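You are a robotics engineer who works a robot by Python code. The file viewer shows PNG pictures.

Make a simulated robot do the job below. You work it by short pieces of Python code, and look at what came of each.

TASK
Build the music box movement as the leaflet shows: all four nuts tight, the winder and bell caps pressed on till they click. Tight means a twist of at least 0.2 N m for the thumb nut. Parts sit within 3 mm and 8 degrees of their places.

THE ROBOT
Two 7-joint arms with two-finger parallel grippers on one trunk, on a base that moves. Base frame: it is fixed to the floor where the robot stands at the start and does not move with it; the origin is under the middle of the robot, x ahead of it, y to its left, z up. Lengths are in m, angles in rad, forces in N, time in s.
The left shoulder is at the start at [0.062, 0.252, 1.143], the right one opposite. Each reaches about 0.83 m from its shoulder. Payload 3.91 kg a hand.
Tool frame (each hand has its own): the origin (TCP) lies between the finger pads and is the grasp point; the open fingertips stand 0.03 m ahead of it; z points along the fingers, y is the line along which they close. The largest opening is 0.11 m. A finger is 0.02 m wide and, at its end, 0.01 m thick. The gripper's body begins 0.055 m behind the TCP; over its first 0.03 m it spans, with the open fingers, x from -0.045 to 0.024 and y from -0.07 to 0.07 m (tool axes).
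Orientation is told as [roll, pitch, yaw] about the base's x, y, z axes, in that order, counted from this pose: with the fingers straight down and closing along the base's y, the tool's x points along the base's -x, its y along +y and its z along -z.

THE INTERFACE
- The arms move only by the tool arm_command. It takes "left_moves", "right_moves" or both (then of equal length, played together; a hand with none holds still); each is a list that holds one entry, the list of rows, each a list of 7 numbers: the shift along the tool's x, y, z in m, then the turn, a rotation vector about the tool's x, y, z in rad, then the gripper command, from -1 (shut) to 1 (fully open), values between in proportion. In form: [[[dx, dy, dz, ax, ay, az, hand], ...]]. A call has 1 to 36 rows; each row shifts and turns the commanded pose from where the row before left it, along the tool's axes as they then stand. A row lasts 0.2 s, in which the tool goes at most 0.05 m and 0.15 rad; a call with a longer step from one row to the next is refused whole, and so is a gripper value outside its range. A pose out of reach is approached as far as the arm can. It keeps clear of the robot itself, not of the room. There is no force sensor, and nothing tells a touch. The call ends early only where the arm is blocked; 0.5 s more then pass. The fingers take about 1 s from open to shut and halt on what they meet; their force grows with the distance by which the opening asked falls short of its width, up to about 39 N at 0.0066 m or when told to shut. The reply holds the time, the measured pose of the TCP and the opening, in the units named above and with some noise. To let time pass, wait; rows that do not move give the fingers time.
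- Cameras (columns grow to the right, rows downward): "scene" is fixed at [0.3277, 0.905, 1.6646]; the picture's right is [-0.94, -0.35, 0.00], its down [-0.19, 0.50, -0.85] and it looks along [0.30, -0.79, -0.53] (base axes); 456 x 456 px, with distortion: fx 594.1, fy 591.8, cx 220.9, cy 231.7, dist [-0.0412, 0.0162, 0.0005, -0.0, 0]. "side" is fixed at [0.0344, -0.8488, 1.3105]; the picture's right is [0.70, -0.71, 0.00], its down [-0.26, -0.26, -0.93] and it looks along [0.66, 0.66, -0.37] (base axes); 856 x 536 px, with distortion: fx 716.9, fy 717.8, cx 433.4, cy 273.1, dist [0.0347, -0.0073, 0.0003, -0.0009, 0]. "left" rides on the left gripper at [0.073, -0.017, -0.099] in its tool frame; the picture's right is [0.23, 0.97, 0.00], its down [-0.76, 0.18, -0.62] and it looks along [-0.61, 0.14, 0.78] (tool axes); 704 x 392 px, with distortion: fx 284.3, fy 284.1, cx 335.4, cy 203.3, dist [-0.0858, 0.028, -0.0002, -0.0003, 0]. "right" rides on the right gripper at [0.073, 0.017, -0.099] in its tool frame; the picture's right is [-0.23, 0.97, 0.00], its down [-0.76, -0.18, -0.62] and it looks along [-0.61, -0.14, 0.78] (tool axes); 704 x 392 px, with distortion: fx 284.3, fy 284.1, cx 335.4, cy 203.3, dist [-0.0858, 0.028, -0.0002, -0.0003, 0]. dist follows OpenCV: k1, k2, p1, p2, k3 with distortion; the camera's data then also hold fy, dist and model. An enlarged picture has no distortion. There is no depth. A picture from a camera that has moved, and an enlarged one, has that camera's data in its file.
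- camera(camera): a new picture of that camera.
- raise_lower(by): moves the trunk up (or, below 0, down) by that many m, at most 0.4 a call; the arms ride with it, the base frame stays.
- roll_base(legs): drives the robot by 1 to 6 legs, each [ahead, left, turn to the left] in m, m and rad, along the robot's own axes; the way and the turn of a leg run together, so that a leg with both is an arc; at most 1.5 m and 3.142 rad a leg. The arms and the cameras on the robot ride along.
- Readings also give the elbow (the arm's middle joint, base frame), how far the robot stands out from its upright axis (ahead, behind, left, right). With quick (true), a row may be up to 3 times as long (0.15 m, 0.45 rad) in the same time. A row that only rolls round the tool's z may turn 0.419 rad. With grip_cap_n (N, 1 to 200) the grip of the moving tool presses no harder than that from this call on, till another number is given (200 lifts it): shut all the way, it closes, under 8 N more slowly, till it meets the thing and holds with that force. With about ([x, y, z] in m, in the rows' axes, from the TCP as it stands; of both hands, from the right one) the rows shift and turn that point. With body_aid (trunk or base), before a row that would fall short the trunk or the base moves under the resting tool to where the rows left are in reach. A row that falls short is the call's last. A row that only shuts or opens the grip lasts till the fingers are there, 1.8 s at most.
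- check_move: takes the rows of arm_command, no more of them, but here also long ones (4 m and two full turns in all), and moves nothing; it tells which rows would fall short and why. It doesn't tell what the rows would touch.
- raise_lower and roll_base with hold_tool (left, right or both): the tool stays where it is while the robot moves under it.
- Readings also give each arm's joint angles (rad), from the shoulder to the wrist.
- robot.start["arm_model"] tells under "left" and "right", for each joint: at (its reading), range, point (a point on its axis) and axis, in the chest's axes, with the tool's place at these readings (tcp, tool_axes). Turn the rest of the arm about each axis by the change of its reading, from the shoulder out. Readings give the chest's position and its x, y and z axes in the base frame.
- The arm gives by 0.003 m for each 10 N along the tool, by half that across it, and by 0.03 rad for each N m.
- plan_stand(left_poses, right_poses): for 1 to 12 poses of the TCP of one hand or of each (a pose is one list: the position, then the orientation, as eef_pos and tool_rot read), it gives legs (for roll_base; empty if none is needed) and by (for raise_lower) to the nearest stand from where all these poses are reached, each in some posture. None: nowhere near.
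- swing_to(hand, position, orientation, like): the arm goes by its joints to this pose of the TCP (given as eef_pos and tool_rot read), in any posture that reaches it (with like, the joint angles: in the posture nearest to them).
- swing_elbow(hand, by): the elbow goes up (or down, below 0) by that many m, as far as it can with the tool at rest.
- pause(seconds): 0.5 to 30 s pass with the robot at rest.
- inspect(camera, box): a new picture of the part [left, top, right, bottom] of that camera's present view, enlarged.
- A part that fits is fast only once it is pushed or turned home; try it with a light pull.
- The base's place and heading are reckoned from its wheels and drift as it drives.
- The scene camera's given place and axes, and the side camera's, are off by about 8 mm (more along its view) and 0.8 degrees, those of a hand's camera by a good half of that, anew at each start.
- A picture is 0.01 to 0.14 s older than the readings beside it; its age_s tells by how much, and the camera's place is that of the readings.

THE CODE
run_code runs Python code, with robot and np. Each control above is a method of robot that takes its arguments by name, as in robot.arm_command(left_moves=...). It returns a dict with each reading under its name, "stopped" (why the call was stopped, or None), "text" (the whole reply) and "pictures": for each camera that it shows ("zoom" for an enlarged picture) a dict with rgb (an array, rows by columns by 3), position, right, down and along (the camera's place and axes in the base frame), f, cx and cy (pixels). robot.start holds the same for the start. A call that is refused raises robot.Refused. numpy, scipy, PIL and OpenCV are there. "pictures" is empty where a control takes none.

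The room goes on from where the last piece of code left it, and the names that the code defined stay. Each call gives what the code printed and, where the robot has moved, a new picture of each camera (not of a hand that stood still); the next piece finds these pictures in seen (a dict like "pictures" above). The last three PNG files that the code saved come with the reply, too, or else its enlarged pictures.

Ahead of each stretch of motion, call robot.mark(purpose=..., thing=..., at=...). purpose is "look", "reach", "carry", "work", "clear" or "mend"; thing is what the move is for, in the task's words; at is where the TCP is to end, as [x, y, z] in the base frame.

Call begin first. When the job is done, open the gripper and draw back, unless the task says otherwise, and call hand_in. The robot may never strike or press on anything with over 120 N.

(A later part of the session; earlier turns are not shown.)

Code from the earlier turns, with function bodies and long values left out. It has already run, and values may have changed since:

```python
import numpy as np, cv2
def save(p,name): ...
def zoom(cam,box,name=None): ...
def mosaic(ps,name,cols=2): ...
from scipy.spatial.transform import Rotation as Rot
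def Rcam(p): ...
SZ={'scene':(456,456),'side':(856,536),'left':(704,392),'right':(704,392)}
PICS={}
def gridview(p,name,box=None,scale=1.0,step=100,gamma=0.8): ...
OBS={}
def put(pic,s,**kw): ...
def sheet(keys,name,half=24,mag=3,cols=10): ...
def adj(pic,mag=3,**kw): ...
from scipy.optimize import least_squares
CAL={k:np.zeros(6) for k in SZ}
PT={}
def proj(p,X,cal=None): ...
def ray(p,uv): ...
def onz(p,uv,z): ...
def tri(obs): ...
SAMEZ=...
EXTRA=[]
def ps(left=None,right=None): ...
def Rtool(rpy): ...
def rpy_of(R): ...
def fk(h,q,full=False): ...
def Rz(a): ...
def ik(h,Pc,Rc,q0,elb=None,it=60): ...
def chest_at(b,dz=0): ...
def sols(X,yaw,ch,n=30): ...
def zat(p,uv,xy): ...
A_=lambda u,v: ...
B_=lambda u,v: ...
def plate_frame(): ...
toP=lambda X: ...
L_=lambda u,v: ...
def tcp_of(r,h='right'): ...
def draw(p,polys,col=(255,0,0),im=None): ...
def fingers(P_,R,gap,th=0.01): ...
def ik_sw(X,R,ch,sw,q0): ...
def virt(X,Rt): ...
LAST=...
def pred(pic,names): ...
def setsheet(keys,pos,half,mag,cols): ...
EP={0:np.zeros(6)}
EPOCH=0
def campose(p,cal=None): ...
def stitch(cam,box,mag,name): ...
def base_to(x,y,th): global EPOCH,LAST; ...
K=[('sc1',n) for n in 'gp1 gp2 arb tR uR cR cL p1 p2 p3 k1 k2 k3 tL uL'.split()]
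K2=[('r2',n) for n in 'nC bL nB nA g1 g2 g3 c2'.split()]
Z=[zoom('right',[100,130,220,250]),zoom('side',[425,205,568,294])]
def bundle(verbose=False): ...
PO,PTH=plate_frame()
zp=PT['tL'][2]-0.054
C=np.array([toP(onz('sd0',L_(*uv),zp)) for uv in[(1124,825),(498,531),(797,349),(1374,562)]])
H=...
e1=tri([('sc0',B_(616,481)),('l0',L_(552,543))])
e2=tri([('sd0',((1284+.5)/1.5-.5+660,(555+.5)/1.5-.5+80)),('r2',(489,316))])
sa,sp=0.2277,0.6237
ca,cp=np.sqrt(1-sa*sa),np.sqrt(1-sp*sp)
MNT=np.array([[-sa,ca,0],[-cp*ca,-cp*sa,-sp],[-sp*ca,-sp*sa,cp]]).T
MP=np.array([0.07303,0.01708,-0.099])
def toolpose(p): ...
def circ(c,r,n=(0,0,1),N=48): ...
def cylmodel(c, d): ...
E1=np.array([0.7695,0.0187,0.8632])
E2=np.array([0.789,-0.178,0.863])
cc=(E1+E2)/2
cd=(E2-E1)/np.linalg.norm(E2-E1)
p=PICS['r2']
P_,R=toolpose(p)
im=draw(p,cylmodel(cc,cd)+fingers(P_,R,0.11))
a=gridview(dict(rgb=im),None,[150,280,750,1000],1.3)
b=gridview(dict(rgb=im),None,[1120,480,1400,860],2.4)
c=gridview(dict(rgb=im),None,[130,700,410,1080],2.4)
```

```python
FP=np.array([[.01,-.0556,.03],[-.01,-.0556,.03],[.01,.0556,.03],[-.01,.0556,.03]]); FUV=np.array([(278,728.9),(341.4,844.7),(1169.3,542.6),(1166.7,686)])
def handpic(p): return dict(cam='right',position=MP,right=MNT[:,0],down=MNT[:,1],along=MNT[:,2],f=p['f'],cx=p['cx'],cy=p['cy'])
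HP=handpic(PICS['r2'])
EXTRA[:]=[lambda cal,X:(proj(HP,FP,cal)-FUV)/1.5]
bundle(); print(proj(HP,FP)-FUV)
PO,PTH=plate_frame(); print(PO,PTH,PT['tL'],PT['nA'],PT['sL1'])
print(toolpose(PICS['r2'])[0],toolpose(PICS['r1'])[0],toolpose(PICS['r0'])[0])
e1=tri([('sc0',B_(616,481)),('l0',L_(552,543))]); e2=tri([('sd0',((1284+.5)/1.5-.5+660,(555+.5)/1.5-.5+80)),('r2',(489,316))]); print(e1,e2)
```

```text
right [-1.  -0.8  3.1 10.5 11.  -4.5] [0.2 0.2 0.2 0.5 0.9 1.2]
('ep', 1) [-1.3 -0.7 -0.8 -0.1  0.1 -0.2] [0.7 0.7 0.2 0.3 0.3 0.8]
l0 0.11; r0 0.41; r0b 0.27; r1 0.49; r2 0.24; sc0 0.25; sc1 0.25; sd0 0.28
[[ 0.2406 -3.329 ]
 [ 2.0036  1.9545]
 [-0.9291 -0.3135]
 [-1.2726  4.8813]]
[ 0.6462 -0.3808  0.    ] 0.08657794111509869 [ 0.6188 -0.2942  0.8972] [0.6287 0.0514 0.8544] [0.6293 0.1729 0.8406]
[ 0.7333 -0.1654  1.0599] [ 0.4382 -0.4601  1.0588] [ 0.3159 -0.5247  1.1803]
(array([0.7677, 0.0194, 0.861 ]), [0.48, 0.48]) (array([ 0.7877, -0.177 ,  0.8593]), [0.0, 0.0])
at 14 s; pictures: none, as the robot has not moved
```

```python
G=lambda gap: float(np.clip(gap/0.055-1,-1,1))
CUR=dict(v=None)   # commanded pose as [x,y,z,roll,pitch,yaw,g] in the fitted world
def true_pose(r=None):
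    p=(r or LAST)['pictures'].get('right') or robot.camera(camera='right')['pictures']['right']
    p=dict(p,cam='right',ep=EPOCH); P_,R=toolpose(p); e=rpy_of(R)
    if CUR['v'] is not None: e[2]+=2*np.pi*np.round((CUR['v'][5]-e[2])/(2*np.pi))
    return np.r_[P_,e]
def sync(): CUR['v'][:6]=true_pose()
def W(x=None,y=None,z=None,yaw=None,gap=None,p=None,roll=None,pitch=None,v=0.048,r=0.03,w=0.145):
    if p is not None:
        x,y=p[0],p[1]
        if z is None and len(p)>2: z=p[2]
    return dict(val=[x,y,z,roll,pitch,yaw,None if gap is None else G(gap)],v=v,r=r,w=w)
def plan(ws,start):
    V=[np.array(start,float)]
    for w in ws: V.append(np.array([a if a is not None else b for a,b in zip(w['val'],V[-1])],float))
    pts=[V[0]]; sp=[(ws[0]['v'],ws[0]['w'])]
    def line(a,b,w):
        for t in np.linspace(0,1,41)[1:]: pts.append(a+(b-a)*t); sp.append((w['v'],w['w']))
    for i,w in enumerate(ws):
        a,b=V[i],V[i+1]
        if i+1<len(ws) and w['r']>0:
            c=V[i+2]; la=max(np.linalg.norm(b[:3]-a[:3]),1e-6); lc=max(np.linalg.norm(c[:3]-b[:3]),1e-6)
            s=b+(a-b)*min(.5,w['r']/la); e=b+(c-b)*min(.5,w['r']/lc); line(pts[-1],s,w); w2=ws[i+1]
            for t in np.linspace(0,1,31)[1:]: pts.append((1-t)**2*s+2*t*(1-t)*b+t*t*e); sp.append((1/((1-t)/w['v']+t/w2['v']),w['w']))
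        else: line(pts[-1],b,w)
    pts=np.array(pts); sp=np.array(sp); d=np.diff(pts,axis=0)
    cost=np.maximum.reduce([np.linalg.norm(d[:,:3],axis=1)/sp[1:,0],np.linalg.norm(d[:,3:6],axis=1)/sp[1:,1],np.abs(d[:,6])/0.5])+1e-9
    S=np.r_[0,np.cumsum(cost)]; n=int(np.ceil(S[-1]+1.0)) if S[-1]>1 else 1
    k=np.ones(n); 
    if n>2: k[0]=k[-1]=0.5
    s=np.cumsum(k)/k.sum()*S[-1]
    return np.array([np.interp(s,S,pts[:,j]) for j in range(7)]).T
def rows_of(poses,start):
    rows=[]; a=np.array(start)
    for b in poses:
        Ra,Rb=Rtool(a[3:6]),Rtool(b[3:6]); rows.append([float(x) for x in np.r_[Ra.T@(b[:3]-a[:3]),Rot.from_matrix(Ra.T@Rb).as_rotvec(),np.clip(b[6],-1,1)]]); a=b
    return rows
def report():
    t=true_pose(); e=t-CUR['v'][:6]
    print('t',LAST['time_s'],'pose',t,'err mm/mrad',(e*1000).round(1),'gap',LAST['right_finger_gap'],'q',LAST['right_joint angles'],'stopped',LAST['stopped'])
def run(poses,check=True,**kw):
    global LAST
    for i in range(0,len(poses),36):
        rows=rows_of(poses[i:i+36],CUR['v'])
        if check:
            c=robot.check_move(right_moves=[rows])
            if 'every row is in reach' not in c['text']: print(c['text']); raise RuntimeError('not in reach')
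        LAST=robot.arm_command(right_moves=[rows],**kw); CUR['v']=np.array(poses[min(i+35,len(poses)-1)])
        if LAST['stopped']: print(LAST['text']); report(); raise RuntimeError('stopped')
    report(); return LAST
def go(*ws,free=True,purpose=None,thing=None,**kw):
    if free: sync()
    poses=plan(ws,CUR['v'])
    if purpose: robot.mark(purpose=purpose,thing=thing,at=[round(float(x),4) for x in poses[-1][:3]])
    return run(poses,**kw)
def grip(gap,**kw):
    v=CUR['v'].copy(); v[6]=G(gap); return run([v],check=False,**kw)
CUR['v']=np.r_[true_pose(),1.0]
cc=np.array([0.7778,-0.0787,0.8595]); cy_=1.672
go(W(p=cc,z=0.95,yaw=cy_,roll=0,pitch=0,gap=0.06),W(z=cc[2]+0.020,v=0.03),purpose='reach',thing='cylinder')
def snap(name,box=(170,40,530,280),mag=3): return stitch('right',list(box),mag,name)
p=snap('r3'); P_,R=toolpose(p); d=-np.array([np.cos(cy_),np.sin(cy_),0])
gridview(dict(rgb=draw(p,cylmodel(cc,d)+fingers(P_,R,LAST['right_finger_gap']))),'a.png')
```

```text
t 16.0 pose [ 0.7781 -0.0765  0.8779  0.0043 -0.0041  1.6724] err mm/mrad [ 0.3  2.2 -1.6  4.3 -4.1  0.4] gap 0.0602 q [1.864, 1.087, -1.573, 1.656, 1.487, -1.431, -0.75] stopped None
at 16 s; pictures: scene, right, side, a.png
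```

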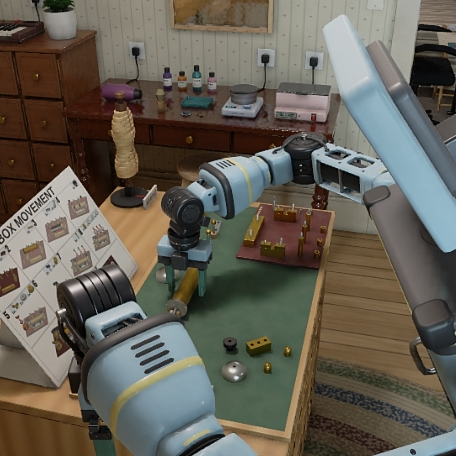

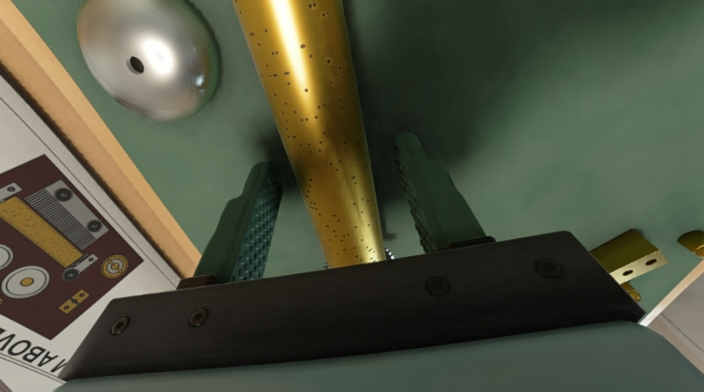

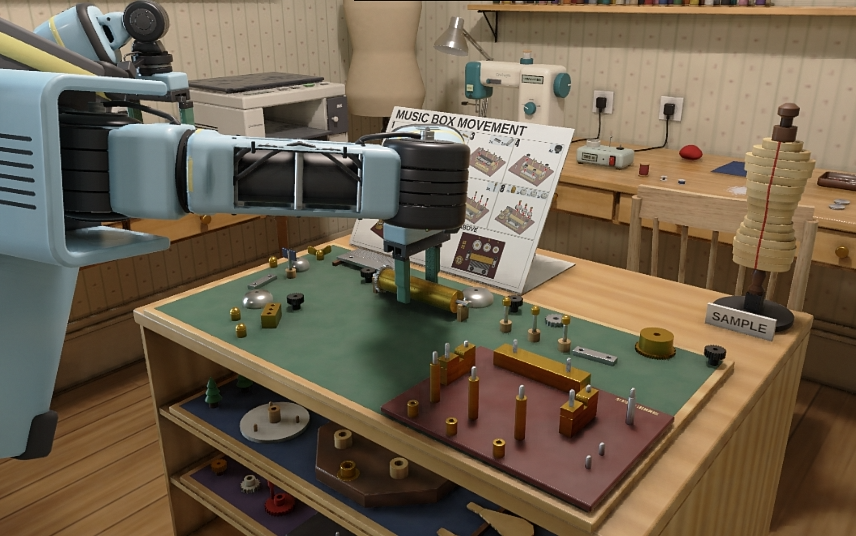

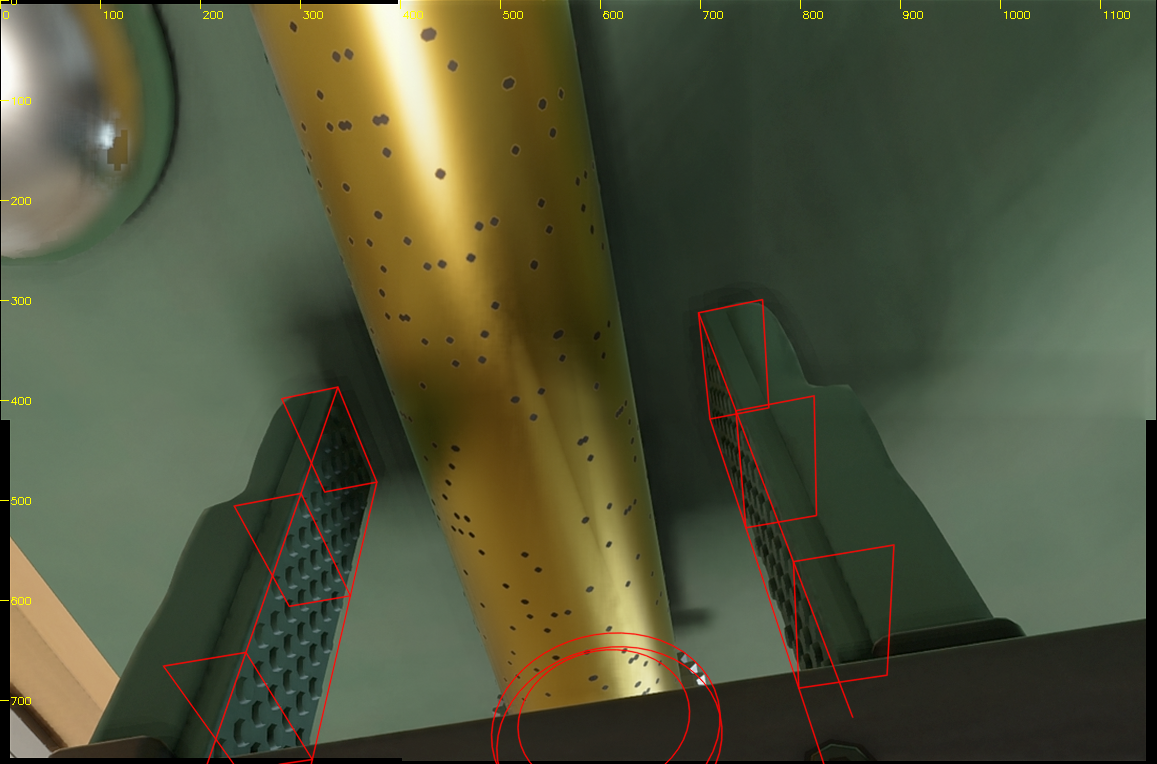

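```python
def lm(name,names,mag=6,half=40,smag=2,file='a.png',cam='right',cols=9):
    # one zoom for each landmark, at its predicted place
    p0=robot.camera(camera=cam)['pictures'][cam]; p0=dict(p0,cam=cam,ep=EPOCH if cam in('left','right') else 0); Wd,Ht=SZ[cam]; keys=[]; made=[]
    for n in names:
        uv=proj(p0,PT[n]); xn=(uv-[p0['cx'],p0['cy']])/p0['f']; r2=xn@xn; k=p0['dist']; uv=xn*(1+k[0]*r2+k[1]*r2*r2)*p0['f']+[p0['cx'],p0['cy']]
        if not(8<uv[0]<Wd-8 and 8<uv[1]<Ht-8): print(n,'out of view'); continue
        pn=None
        for m in made:
            q=proj(PICS[m],PT[n])
            if half<q[0]<Wd-half and half<q[1]<Ht-half: pn=m
        if pn is None:
            w,h=int(Wd/mag),int(Ht/mag); l=int(np.clip(uv[0]-w/2,0,Wd-w)); t=int(np.clip(uv[1]-h/2,0,Ht-h))
            pn=f'{name}_{len(made)}'; PICS[pn]=dict(zoom(cam,[l,t,l+w,t+h]),cam=cam,ep=p0['ep'],sig=1.0); made.append(pn)
        OBS[(pn,n)]=proj(PICS[pn],PT[n]); keys.append((pn,n))
    sheet(keys,file,half,smag,cols); global SH; SH=(keys,half,smag,cols); return keys
def setlm(pos):
    old={k:OBS[k].copy() for k in SH[0]}; setsheet(SH[0],pos,*SH[1:])
    for k in SH[0]:
        if k in OBS: print(k[1],((onz(k[0],OBS[k],PT[k[1]][2])-PT[k[1]])[:2]*1000).round(2),end='; ')
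    print()
lm('r3',['bL','g2','g3'],mag=4)
grip(0.0,purpose=None) if False else None
robot.mark(purpose='reach',thing='cylinder',at=[0.778,-0.078,0.879]); r=grip(0.0)
```

```text
t 17.1 pose [ 0.7782 -0.0766  0.878   0.0044 -0.0043  1.6723] err mm/mrad [ 0.4  2.1 -1.5  4.4 -4.3  0.3] gap 0.0344 q [1.864, 1.087, -1.573, 1.656, 1.487, -1.431, -0.75] stopped None
at 17 s; pictures: scene, right, side, a.png
```

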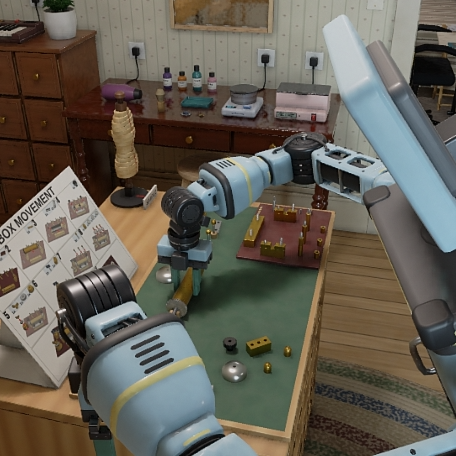

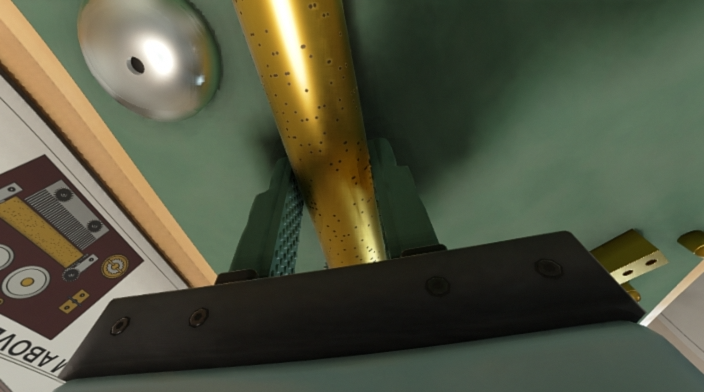

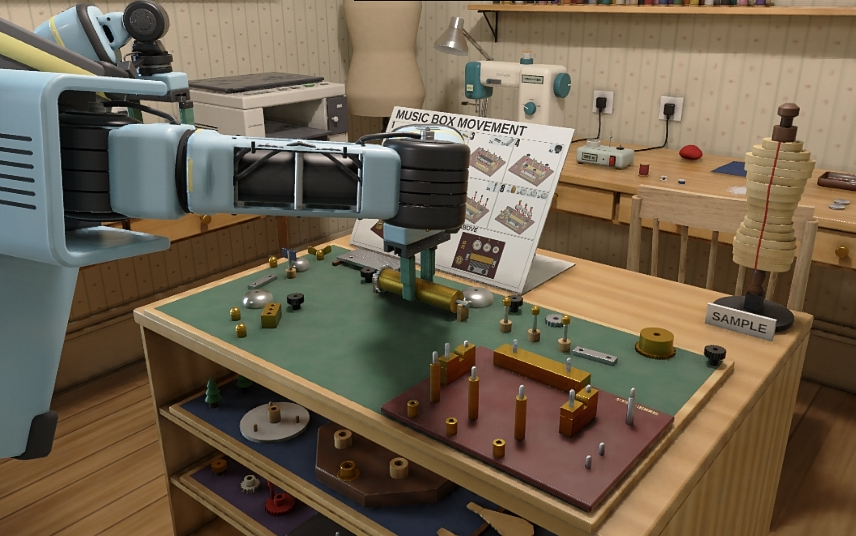

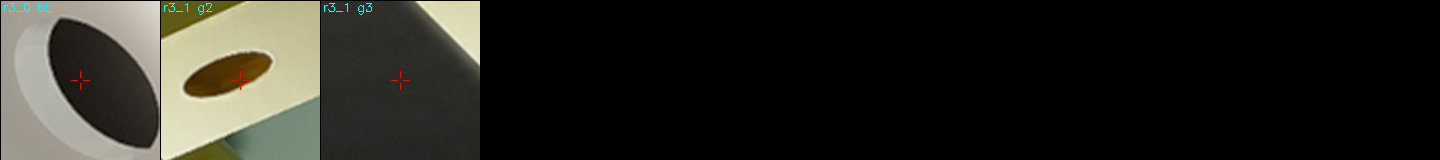

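```python
setlm([(86,89),(228,74),None])
def pose_T(v): return np.array(v[:3]),Rtool(v[3:6])
HELD={}
def hold(c,Ro):  # part frame in the tool frame
    P_,R=pose_T(true_pose()); HELD['p']=R.T@(np.array(c)-P_); HELD['R']=R.T@Ro; print('held at',(HELD['p']*1000).round(1))
def tool_for(c,Ro,yaw_near):
    R=Ro@HELD['R'].T; e=rpy_of(R); e[2]+=2*np.pi*np.round((yaw_near-e[2])/(2*np.pi)); return np.r_[np.array(c)-R@HELD['p'],e]
def Wv(v,dz=0,**kw): return W(x=v[0],y=v[1],z=v[2]+dz,roll=v[3],pitch=v[4],yaw=v[5],**kw)
def part_now():
    P_,R=pose_T(true_pose()); return P_+R@HELD['p'],R@HELD['R']
hold(cc,Rz(cy_))
ZB=PT['tL'][2]-0.0199; print('block top',ZB)
tgt=tool_for([PO[0],PO[1],ZB-0.006],Rz(PTH-np.pi/2),-1.5); print(tgt)
go(W(z=0.985,r=0.04),Wv(tgt,0.095,r=0.03),Wv(tgt,0.04,v=0.03),purpose='carry',thing='cylinder')
lm('r4',['tL','uL','cL','cR','p1','p2','p3','k1','k2','tR','uR','arb','gp1','gp2'],mag=4)
p=snap('r4',(100,0,600,280),2); c,Ro=part_now(); print(toP(c))
gridview(dict(rgb=draw(p,cylmodel(c,-Ro[:,0]))),'b.png')
```

```text
bL [-0.07  0.45]; g2 [ 1.66 -1.14]; 
held at [ 2.1  0.5 18.4]
block top 0.8772723497382476
[ 0.6458 -0.3828  0.8897  0.0044 -0.0043 -1.4839]
Traceback (most recent call last):
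  File "code27", line 15, in <module>
    go(W(z=0.985,r=0.04),Wv(tgt,0.095,r=0.03),Wv(tgt,0.04,v=0.03),purpose='carry',thing='cylinder')
                                              ~~^^^^^^^^^^^^^^^^^
TypeError: Wv() got multiple values for argument 'v'
at 17 s; pictures: none, as the robot has not moved
```

```python
def Wv(t,dz=0,**kw): return W(x=t[0],y=t[1],z=t[2]+dz,roll=t[3],pitch=t[4],yaw=t[5],**kw)
go(W(z=0.985,r=0.04),Wv(tgt,0.095,r=0.03),Wv(tgt,0.04,v=0.03),purpose='carry',thing='cylinder')
lm('r4',['tL','uL','cL','cR','p1','p2','p3','k1','k2','tR','uR','arb','gp1','gp2'],mag=4)
p=snap('r4',(100,0,600,280),2); c,Ro=part_now(); print(toP(c))
gridview(dict(rgb=draw(p,cylmodel(c,-Ro[:,0]))),'b.png')
```

```text
t 22.7 pose [ 0.6441 -0.3838  0.9303  0.0073 -0.0102 -1.4838] err mm/mrad [-1.7 -1.   0.5  2.9 -5.9  0.1] gap 0.0344 q [2.026, 1.911, -1.648, 1.822, 1.539, -1.494, 1.744] stopped None
tL out of view
uL out of view
[ -1.7  -0.9 911.8]
at 23 s; pictures: scene, right, side, a.png, b.png
```

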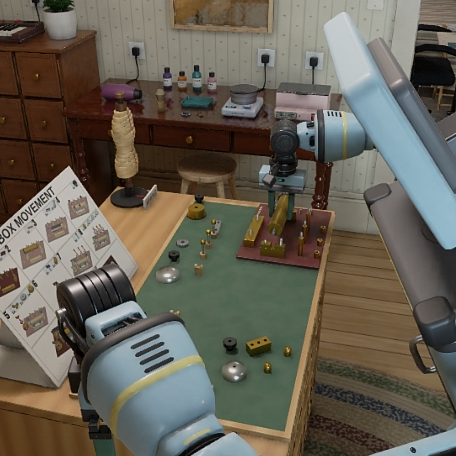

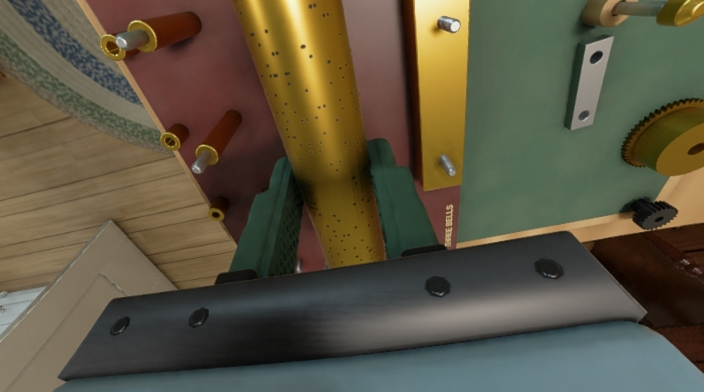

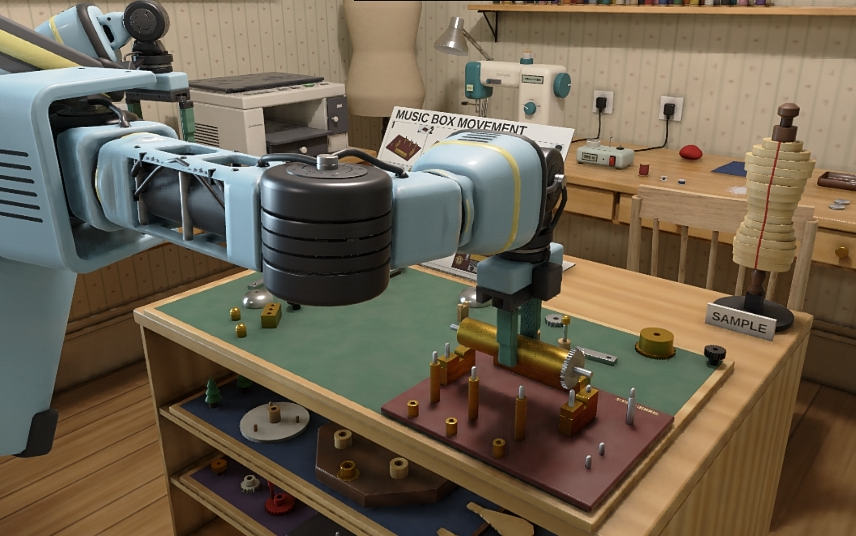

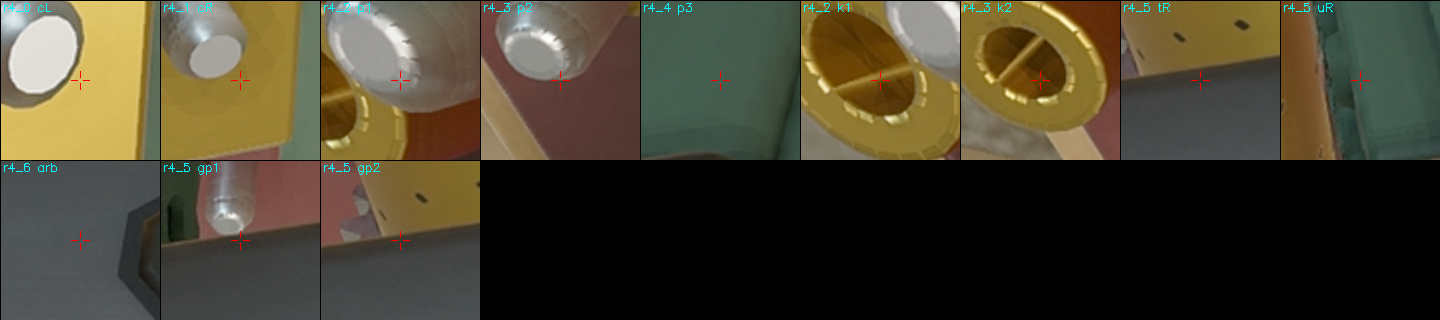

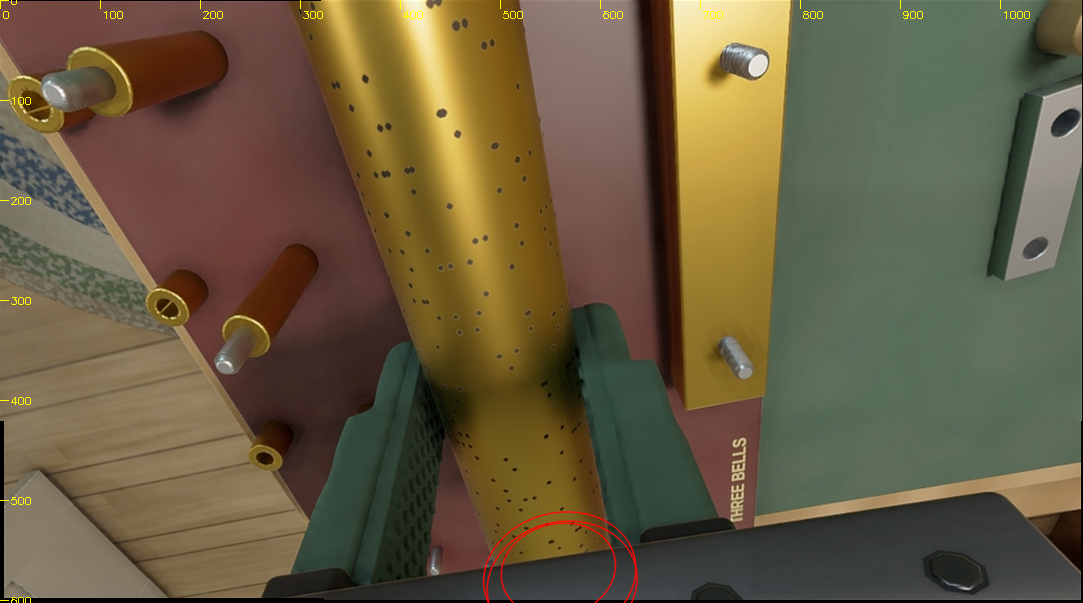

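```python
setlm([(43,55),(214,57),(363,54),(533,58),None,(861,62),(1022,64),None,None,None,(227,224),None])
import copy
BK=copy.deepcopy((CAL,EP,PT)); bundle()
PO,PTH=plate_frame(); print(PO,PTH,PT['tL'],true_pose())
c,Ro=part_now(); print(toP(c))
p=stitch('side',[430,305,640,430],6,'sd2'); q=stitch('scene',[250,180,326,256],6,'sc2')
M=cylmodel(c,-Ro[:,0])
gridview(dict(rgb=draw(p,M)),'a.png'); gridview(dict(rgb=draw(q,M)),'b.png',scale=1.6)
```

```text
cL [-2.41  1.61]; cR [-2.32  2.49]; p1 [-1.09  1.26]; p2 [-0.96  1.78]; k1 [-0.61  1.21]; k2 [-0.76  1.58]; gp1 [-0.9   3.24]; 
right [-0.5 -0.6  3.2 11.8  8.8 -2. ] [0.1 0.2 0.2 0.4 0.5 0.7]
('ep', 1) [ 0.2 -2.4  0.1 -0.5  0.2  0.6] [0.3 0.4 0.2 0.3 0.3 0.6]
l0 0.12; r0 0.47; r0b 0.53; r1 0.57; r2 0.63; r3_0 1.06; r3_1 0.18; r4_0 1.69; r4_1 1.21; r4_2 0.49; r4_3 0.35; r4_5 0.77; sc0 0.33; sc1 0.36; sd0 0.45 nC[2.7, 0.1]
[ 0.6464 -0.3814  0.    ] 0.08421522035006017 [ 0.6192 -0.2948  0.8967] [ 0.6457 -0.3855  0.9312  0.007  -0.0105 -1.483 ]
[ -0.4  -2.1 912.7]
at 23 s; pictures: a.png, b.png
```

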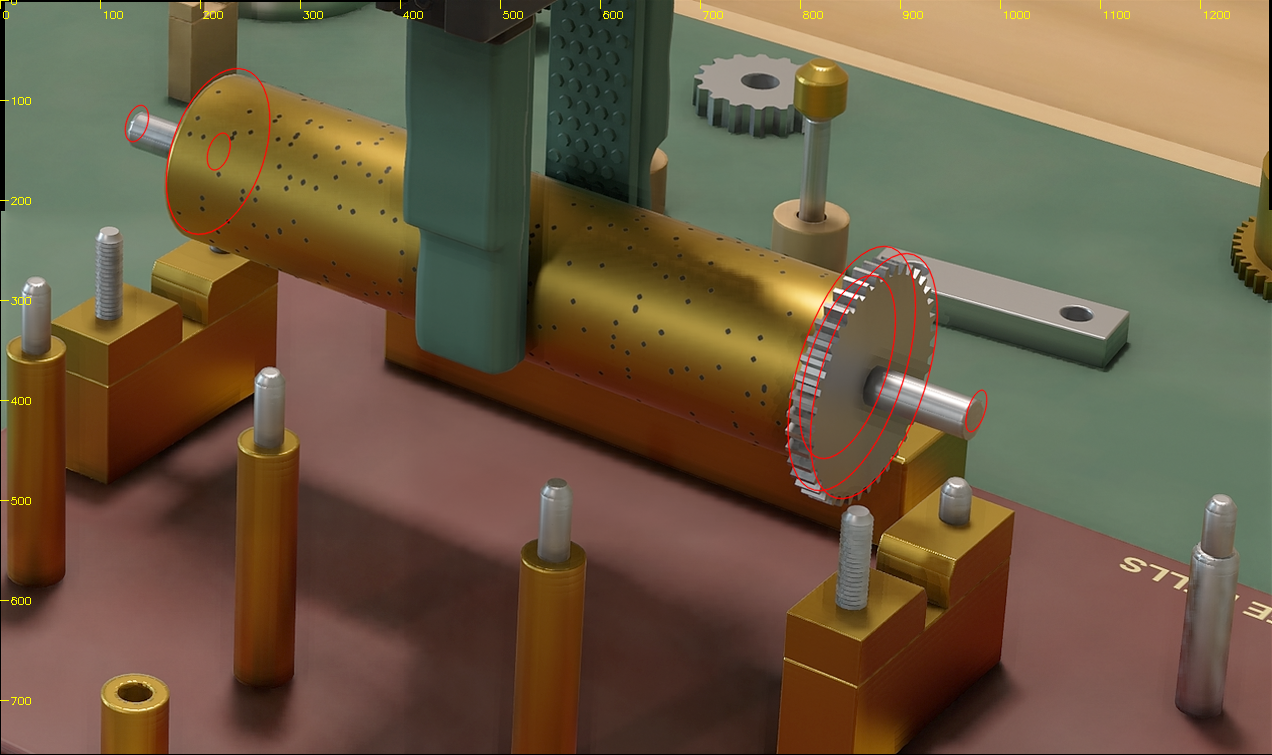

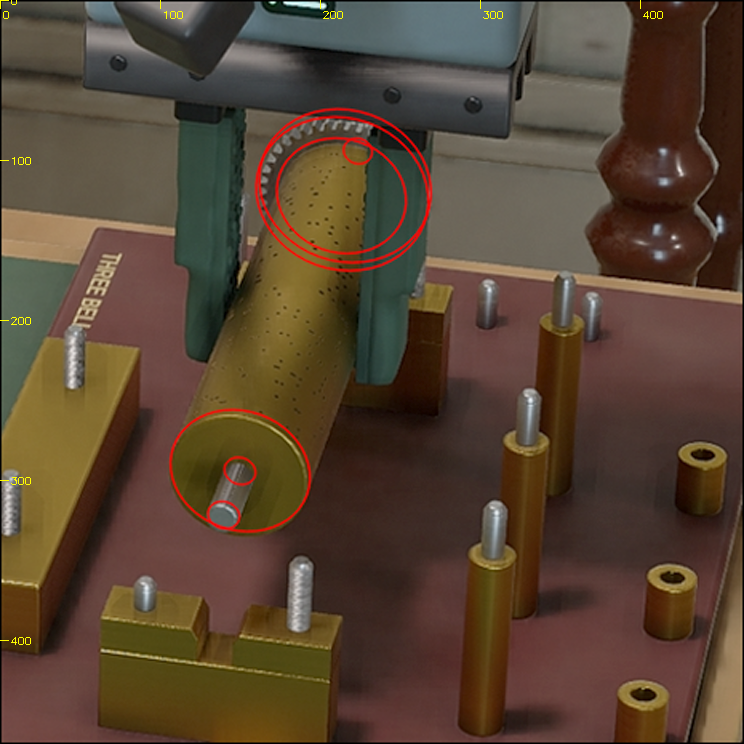

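```python
print(Ro[:,0])
HELD['p']+=np.array([0,0,0.0008])
ZB=PT['tL'][2]-0.0199
tgt=tool_for([PO[0]+0.0002,PO[1],ZB-0.006],Rz(PTH-np.pi/2),-1.5); print(tgt)
go(Wv(tgt,0.028,v=0.015,r=0.005),Wv(tgt,-0.0005,v=0.008),purpose='carry',thing='cylinder')
c,Ro=part_now(); print(toP(c))
p=stitch('side',[430,325,640,440],6,'sd2'); q=stitch('scene',[250,195,326,271],6,'sc2')
M=cylmodel(np.array([PO[0],PO[1],ZB-0.006]),Rz(PTH)[:,1])
gridview(dict(rgb=draw(p,M)),'a.png'); gridview(dict(rgb=draw(q,M)),'b.png',scale=1.6)
```

```text
[ 0.0874 -0.9962  0.0063]
[ 0.6462 -0.3835  0.89    0.0044 -0.0043 -1.4863]
t 24.1 pose [ 0.6482 -0.3834  0.8916  0.0041 -0.0044 -1.4845] err mm/mrad [ 2.   0.2  2.  -0.3 -0.1  1.8] gap 0.0344 q [1.977, 1.887, -1.737, 1.798, 1.532, -1.361, 1.747] stopped None
[  2.2  -0.  872.3]
at 24 s; pictures: scene, right, side, a.png, b.png
```

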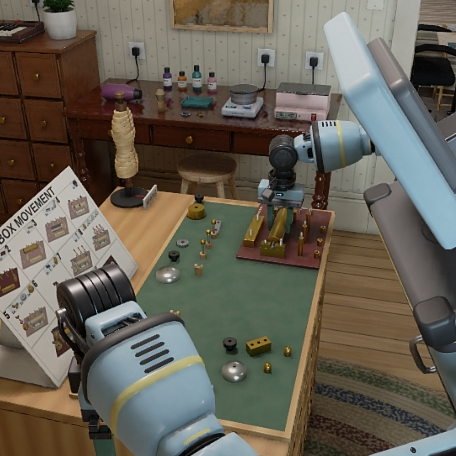

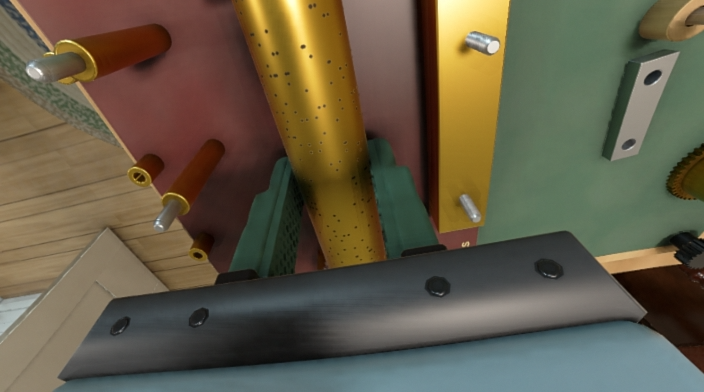

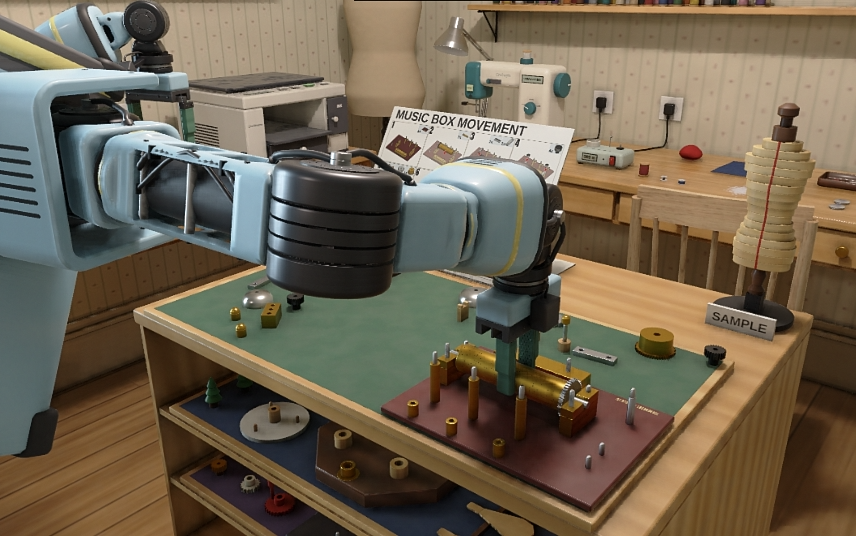

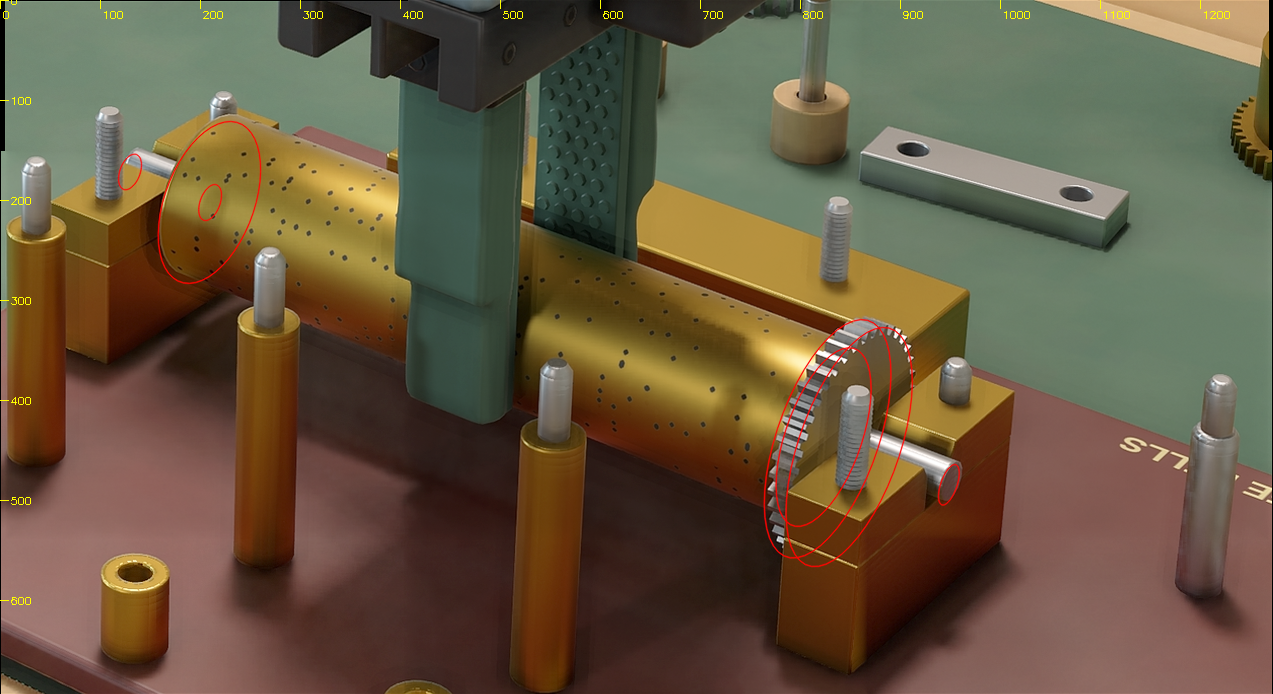

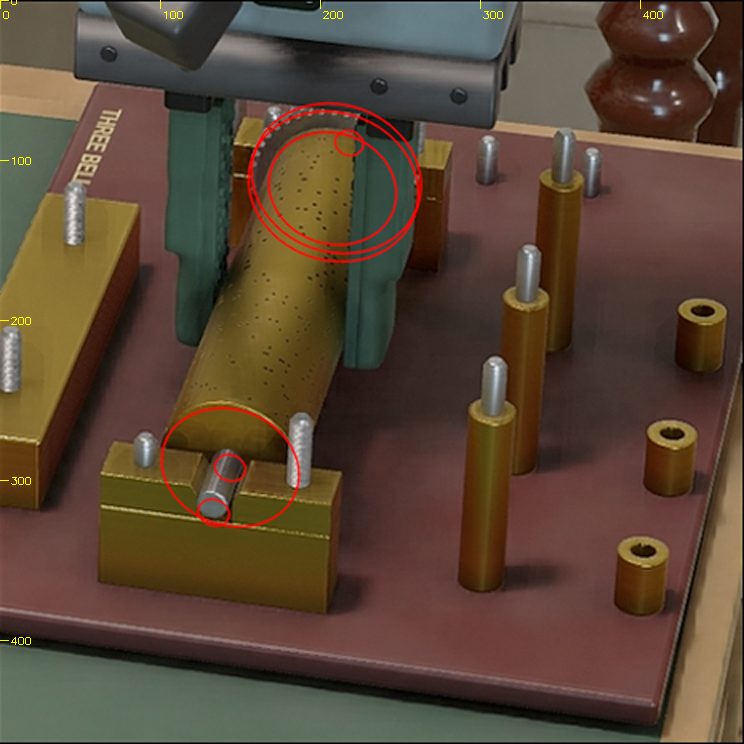

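```python
from scipy.ndimage import map_coordinates, gaussian_filter
def grads(p):
    if '_g' not in p:
        g=np.sqrt(p['rgb'].astype(np.float32)/255); g=cv2.GaussianBlur(g,(0,0),1.0)
        p['_g']=(cv2.Sobel(g,cv2.CV_32F,1,0,ksize=3)/8,cv2.Sobel(g,cv2.CV_32F,0,1,ksize=3)/8)
    return p['_g']
def scoremap(p,curves,S,step=1.0):
    gx,gy=grads(p); H,Wd=gx.shape[:2]; tot=0; n=0
    o=np.arange(-S,S+1e-6,step); ox,oy=np.meshgrid(o,o); ox=ox.astype(np.float32);oy=oy.astype(np.float32)
    for L in curves:
        uv=proj(p,L); t=np.gradient(uv,axis=0); nn=np.c_[t[:,1],-t[:,0]]; nn/=np.linalg.norm(nn,axis=1,keepdims=True)
        for (u,v),(a,b) in zip(uv,nn):
            X=ox+np.float32(u);Y=oy+np.float32(v)
            Gx=cv2.remap(gx,X,Y,cv2.INTER_LINEAR);Gy=cv2.remap(gy,X,Y,cv2.INTER_LINEAR)
            gn=np.linalg.norm(Gx*a+Gy*b,axis=2); gt=np.linalg.norm(Gx*b-Gy*a,axis=2)
            tot=tot+np.sqrt(np.maximum(gn-gt,0)+1e-4); n+=1
    return tot/n,o
def fitcirc(p,c,r,S=30,n=(0,0,1)):
    m,o=scoremap(p,[circ(c,x,n,40) for x in np.atleast_1d(r)],S); i,j=np.unravel_index(m.argmax(),m.shape); return np.array([o[j],o[i]]),float(m.max())
for k in [('r4_0','cL'),('r4_1','cR'),('r4_2','p1'),('r4_3','p2'),('r4_3','k2'),('r2','nC'),('r2','bL'),('l0','sL1'),('l0','g2'),('l0','c1'),('l0','rat'),('sd0','bar'),('sd0','rat'),('sd0','sR2')]:
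    p=PICS[k[0]]; c=onz(p,OBS[k],PT[k[1]][2]); rs=np.arange(1.0,7.1,0.1); F=[fitcirc(p,c,r/1000,4) for r in rs]; s=np.array([f[1] for f in F])
    pk=[i for i in range(1,len(rs)-1) if s[i]>=s[i-1] and s[i]>=s[i+1]]; pk=sorted(pk,key=lambda i:-s[i])[:2]
    print(k,[(round(rs[i],1),round(s[i],3),F[i][0].tolist()) for i in pk])
```

```text
('r4_0', 'cL') [(np.float64(2.0), np.float64(0.423), [0.0, 0.0]), (np.float64(2.9), np.float64(0.227), [-4.0, -2.0])]
('r4_1', 'cR') [(np.float64(2.0), np.float64(0.277), [1.0, 0.0]), (np.float64(3.0), np.float64(0.163), [-3.0, -4.0])]
('r4_2', 'p1') [(np.float64(1.9), np.float64(0.234), [3.0, -4.0]), (np.float64(1.5), np.float64(0.205), [-1.0, -3.0])]
('r4_3', 'p2') [(np.float64(1.9), np.float64(0.277), [1.0, -2.0]), (np.float64(1.6), np.float64(0.229), [-2.0, -1.0])]
('r4_3', 'k2') [(np.float64(3.3), np.float64(0.335), [1.0, -1.0]), (np.float64(6.4), np.float64(0.284), [1.0, -1.0])]
('r2', 'nC') [(np.float64(3.2), np.float64(0.513), [-1.0, 0.0]), (np.float64(1.7), np.float64(0.183), [4.0, -4.0])]
('r2', 'bL') [(np.float64(3.0), np.float64(0.4), [-1.0, -2.0])]
('l0', 'sL1') [(np.float64(3.8), np.float64(0.457), [0.0, 0.0]), (np.float64(1.1), np.float64(0.124), [-4.0, -3.0])]
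('l0', 'g2') [(np.float64(3.5), np.float64(0.538), [0.0, 0.0]), (np.float64(6.8), np.float64(0.021), [0.0, -3.0])]
('l0', 'c1') [(np.float64(3.6), np.float64(0.382), [0.0, -1.0]), (np.float64(2.2), np.float64(0.249), [1.0, -4.0])]
('l0', 'rat') [(np.float64(4.8), np.float64(0.352), [0.0, 0.0]), (np.float64(3.4), np.float64(0.207), [1.0, -3.0])]
('sd0', 'bar') [(np.float64(4.9), np.float64(0.365), [0.0, 0.0])]
('sd0', 'rat') [(np.float64(4.9), np.float64(0.387), [0.0, 0.0]), (np.float64(3.2), np.float64(0.2), [0.0, 3.0])]
('sd0', 'sR2') [(np.float64(3.6), np.float64(0.359), [-1.0, 1.0]), (np.float64(5.7), np.float64(0.145), [3.0, -4.0])]
at 24 s; pictures: none, as the robot has not moved
```

```python
RAD={}
for n in 'tL tR cL cR'.split(): RAD[n]=[2.0]
for n in 'uL uR p1 p2 p3 gp1 gp2 arb'.split(): RAD[n]=[1.8]
for n in 'k1 k2 k3'.split(): RAD[n]=[3.3,6.4]
for n in 'nA nB nC nD'.split(): RAD[n]=[3.2]
for n in 'sL1 sL2 sR1 sR2 c1 c2'.split(): RAD[n]=[3.65]
for n in 'g1 g2 g3'.split(): RAD[n]=[3.5]
for n in 'bL bM bS'.split(): RAD[n]=[3.1]
for n in 'bar rat'.split(): RAD[n]=[4.85]
for n in 'h1 h2 h3'.split(): RAD[n]=[3.4]
FIX={}; STOP=[100]
_cp=campose
def campose(p,cal=None):
    o,R=_cp(p,cal); s=p.get('stop')
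    if s is not None:
        v=(cal or {}).get(('st',s),FIX.get(s))
        if v is not None: o=o+v[:3]; R=Rot.from_rotvec(v[3:]).as_matrix()@R
    return o,R
def inview(p,X):
    uv=proj(p,X); H,Wd=p['rgb'].shape[:2]
    if not(12<uv[0]<Wd-12 and 12<uv[1]<H-12) or p['rgb'][int(uv[1]),int(uv[0])].sum()==0: return False
    if p['cam']!='right': return True
    P_,R=toolpose(p); Y=R.T@(X-P_); g=LAST['right_finger_gap']/2
    if Y[2]<-0.05: return False
    for z in np.linspace(-0.055,min(0.031,Y[2]),30):
        q=MP+(Y-MP)*(z-MP[2])/(Y[2]-MP[2])
        if z<-0.0549 and q[0]<0.0275: return False
        if abs(q[0])<0.0125 and g-0.002<abs(q[1])<g+0.017: return False
    return True
def locate(name,names=None,box=(20,0,690,285),mag=3,show=True,skip=(),S=36,file='a.png'):
    p=stitch('right',list(box),mag,name); STOP[0]+=1; s=p['stop']=STOP[0]; FIX[s]=np.zeros(6); p['sig']=0.8
    o=campose(p)[0]
    names=[n for n in (names or RAD) if n in PT and n not in skip and np.linalg.norm(PT[n]-o)<0.33 and inview(p,PT[n])]
    maps={n:scoremap(p,[circ(PT[n],r/1000,N=32) for r in RAD[n]],S)[0] for n in names}
    g=np.arange(-4,4.01,0.2)/1000; D=np.array(np.meshgrid(g,g,g[5:-5],indexing='ij')).reshape(3,-1).T; tot=0
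    for n in names:
        d=proj(p,PT[n]-D)-proj(p,PT[n]); tot=tot+map_coordinates(cv2.dilate(maps[n],np.ones((3,3))),[d[:,1]+S,d[:,0]+S],order=1,cval=0.05)
    d0=D[(tot-2e3*(D**2).sum(1)).argmax()]; ob={}; sc={}
    for n in names:
        d=proj(p,PT[n]-d0)-proj(p,PT[n]); i0,j0=np.clip(np.round(d[::-1]+S).astype(int),6,2*S-6); m=maps[n]; w=m[i0-4:i0+5,j0-4:j0+5]
        i,j=np.unravel_index(w.argmax(),w.shape); i+=i0-4;j+=j0-4; sc[n]=m[i,j]
        sub=lambda a,b,c: float(np.clip((a-c)/(2*(a-2*b+c)-1e-9),-.5,.5))
        if m[i,j]>0.17: ob[n]=proj(p,PT[n])+[j-S+sub(*m[i,j-1:j+2]),i-S+sub(*m[i-1:i+2,j])]
    f=lambda v: np.r_[np.concatenate([proj(p,PT[n],dict(CAL,**{})|{('st',s):v})-ob[n] for n in ob])/0.8,v[:3]/0.002,v[3:]/0.002]
    r=least_squares(f,np.r_[d0,0,0,0],x_scale=0.001,loss='soft_l1',f_scale=1.5); FIX[s]=r.x
    sd=np.sqrt(np.diag(np.linalg.inv(r.jac.T@r.jac)))
    print('fix',(r.x*1000).round(2),'sd',(sd[:3]*1000).round(2),' '.join(f"{n}({sc[n]:.2f} {np.linalg.norm(proj(p,PT[n])-ob[n]):.1f})" if n in ob else f'{n}-' for n in names))
    for n in ob:
        if np.linalg.norm(proj(p,PT[n])-ob[n])<4: OBS[(name,n)]=ob[n]
    if show: sheet([(name,n) for n in ob if (name,n) in OBS],file,24,2,12)
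    return p
p=locate('r5'); print(toolpose(p)[0],true_pose(),LAST['right_eef_pos'],LAST['right_tool_rot'])
P_,R=toolpose(p); print(toP(P_+R@HELD['p']))
```

```text
fix [-1.61 -0.62  0.3   1.7   0.45  0.67] sd [0.14 0.19 0.15] cL(0.38 0.3) cR(0.23 1.1) p1- p2- k1- k2(0.30 1.0) k3(0.30 0.6) sR1(0.37 0.7) sR2(0.29 0.7)
[ 0.6466 -0.3838  0.8918] [ 0.6482 -0.3834  0.8916  0.0041 -0.0044 -1.4845] [0.6483, -0.3826, 0.8902] [0.002, -0.003, -1.485]
[  0.6  -0.3 872.5]
at 24 s; pictures: a.png
```

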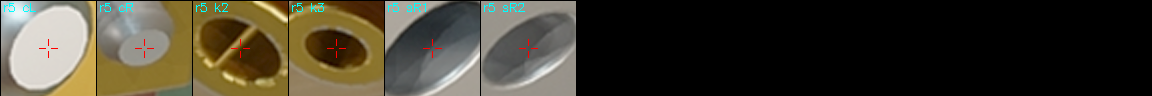

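```python
def overlay(pic,polys,box,scale=2,name=None,col=(255,0,0)):
    p=PICS[pic] if isinstance(pic,str) else pic
    l,t,r_,b=[int(x) for x in box]; M=np.array([[scale,0,-scale*l],[0,scale,-scale*t]],float)
    im=cv2.warpAffine(p['rgb'],M,(int((r_-l)*scale),int((b-t)*scale)),flags=cv2.INTER_CUBIC); im=(255*(im/255.)**0.8).astype(np.uint8)
    for L in polys:
        uv=(proj(p,L)-[l,t])*scale; cv2.polylines(im,[(uv*16).round().astype(np.int32)],False,col,1,cv2.LINE_AA,4)
    if name: save(im,name)
    return im
def around(pic,polys,c,half,size=480,name=None):
    p=PICS[pic] if isinstance(pic,str) else pic
    uv=proj(p,c); h=half*p['f']/((np.array(c)-campose(p)[0])@campose(p)[1][:,2])
    im=overlay(p,polys,[uv[0]-h,uv[1]-h,uv[0]+h,uv[1]+h],size/(2*h)); 
    if name: save(im,name)
    return im
def rect(c,Ro,x0,x1,y0,y1,z=0): return np.array([[x0,y0,z],[x1,y0,z],[x1,y1,z],[x0,y1,z],[x0,y0,z]])/1000@Ro.T+c
def combmodel(c,Ro): # origin: midway between the holes, on top; x toward the teeth
    return [rect(c,Ro,-14,45,-64.5,64.5),rect(c,Ro,-14,14,-64.5,64.5,-5)]+[circ(c+Ro[:,1]*s*.04,.0036,Ro[:,2]) for s in(-1,1)]
cb=(PT['c1']+PT['c2'])/2; d=PT['c1']-PT['c2']; cby=np.arctan2(-d[0],d[1]); print(cb,cby,np.linalg.norm(d))
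ZM=PT['nA'][2]-0.0205; print('mat',ZM,PT['sL1'][2],PT['g1'][2],PT['rat'][2],PT['bar'][2],PT['bM'][2])
M=combmodel(cb,Rz(cby))
mosaic([around('sc0',M,cb+[0.02,0,0],0.075,640),around('l0',M,cb+[0.02,0,0],0.075,640)],'a.png')
mosaic([gridview(PICS['sd0'],None,[2940,740,3140,860],4,50),gridview(PICS['sc0'],None,[600,80,720,160],6,50)],'b.png')
```

```text
[0.8244 0.1024 0.8459] 0.0940524180609195 0.07986735282428359
mat 0.8333618685969283 0.8399758448473106 0.853885846180378 0.8397594821802379 0.8575369563389684 0.8518274001641133
at 24 s; pictures: a.png, b.png
```

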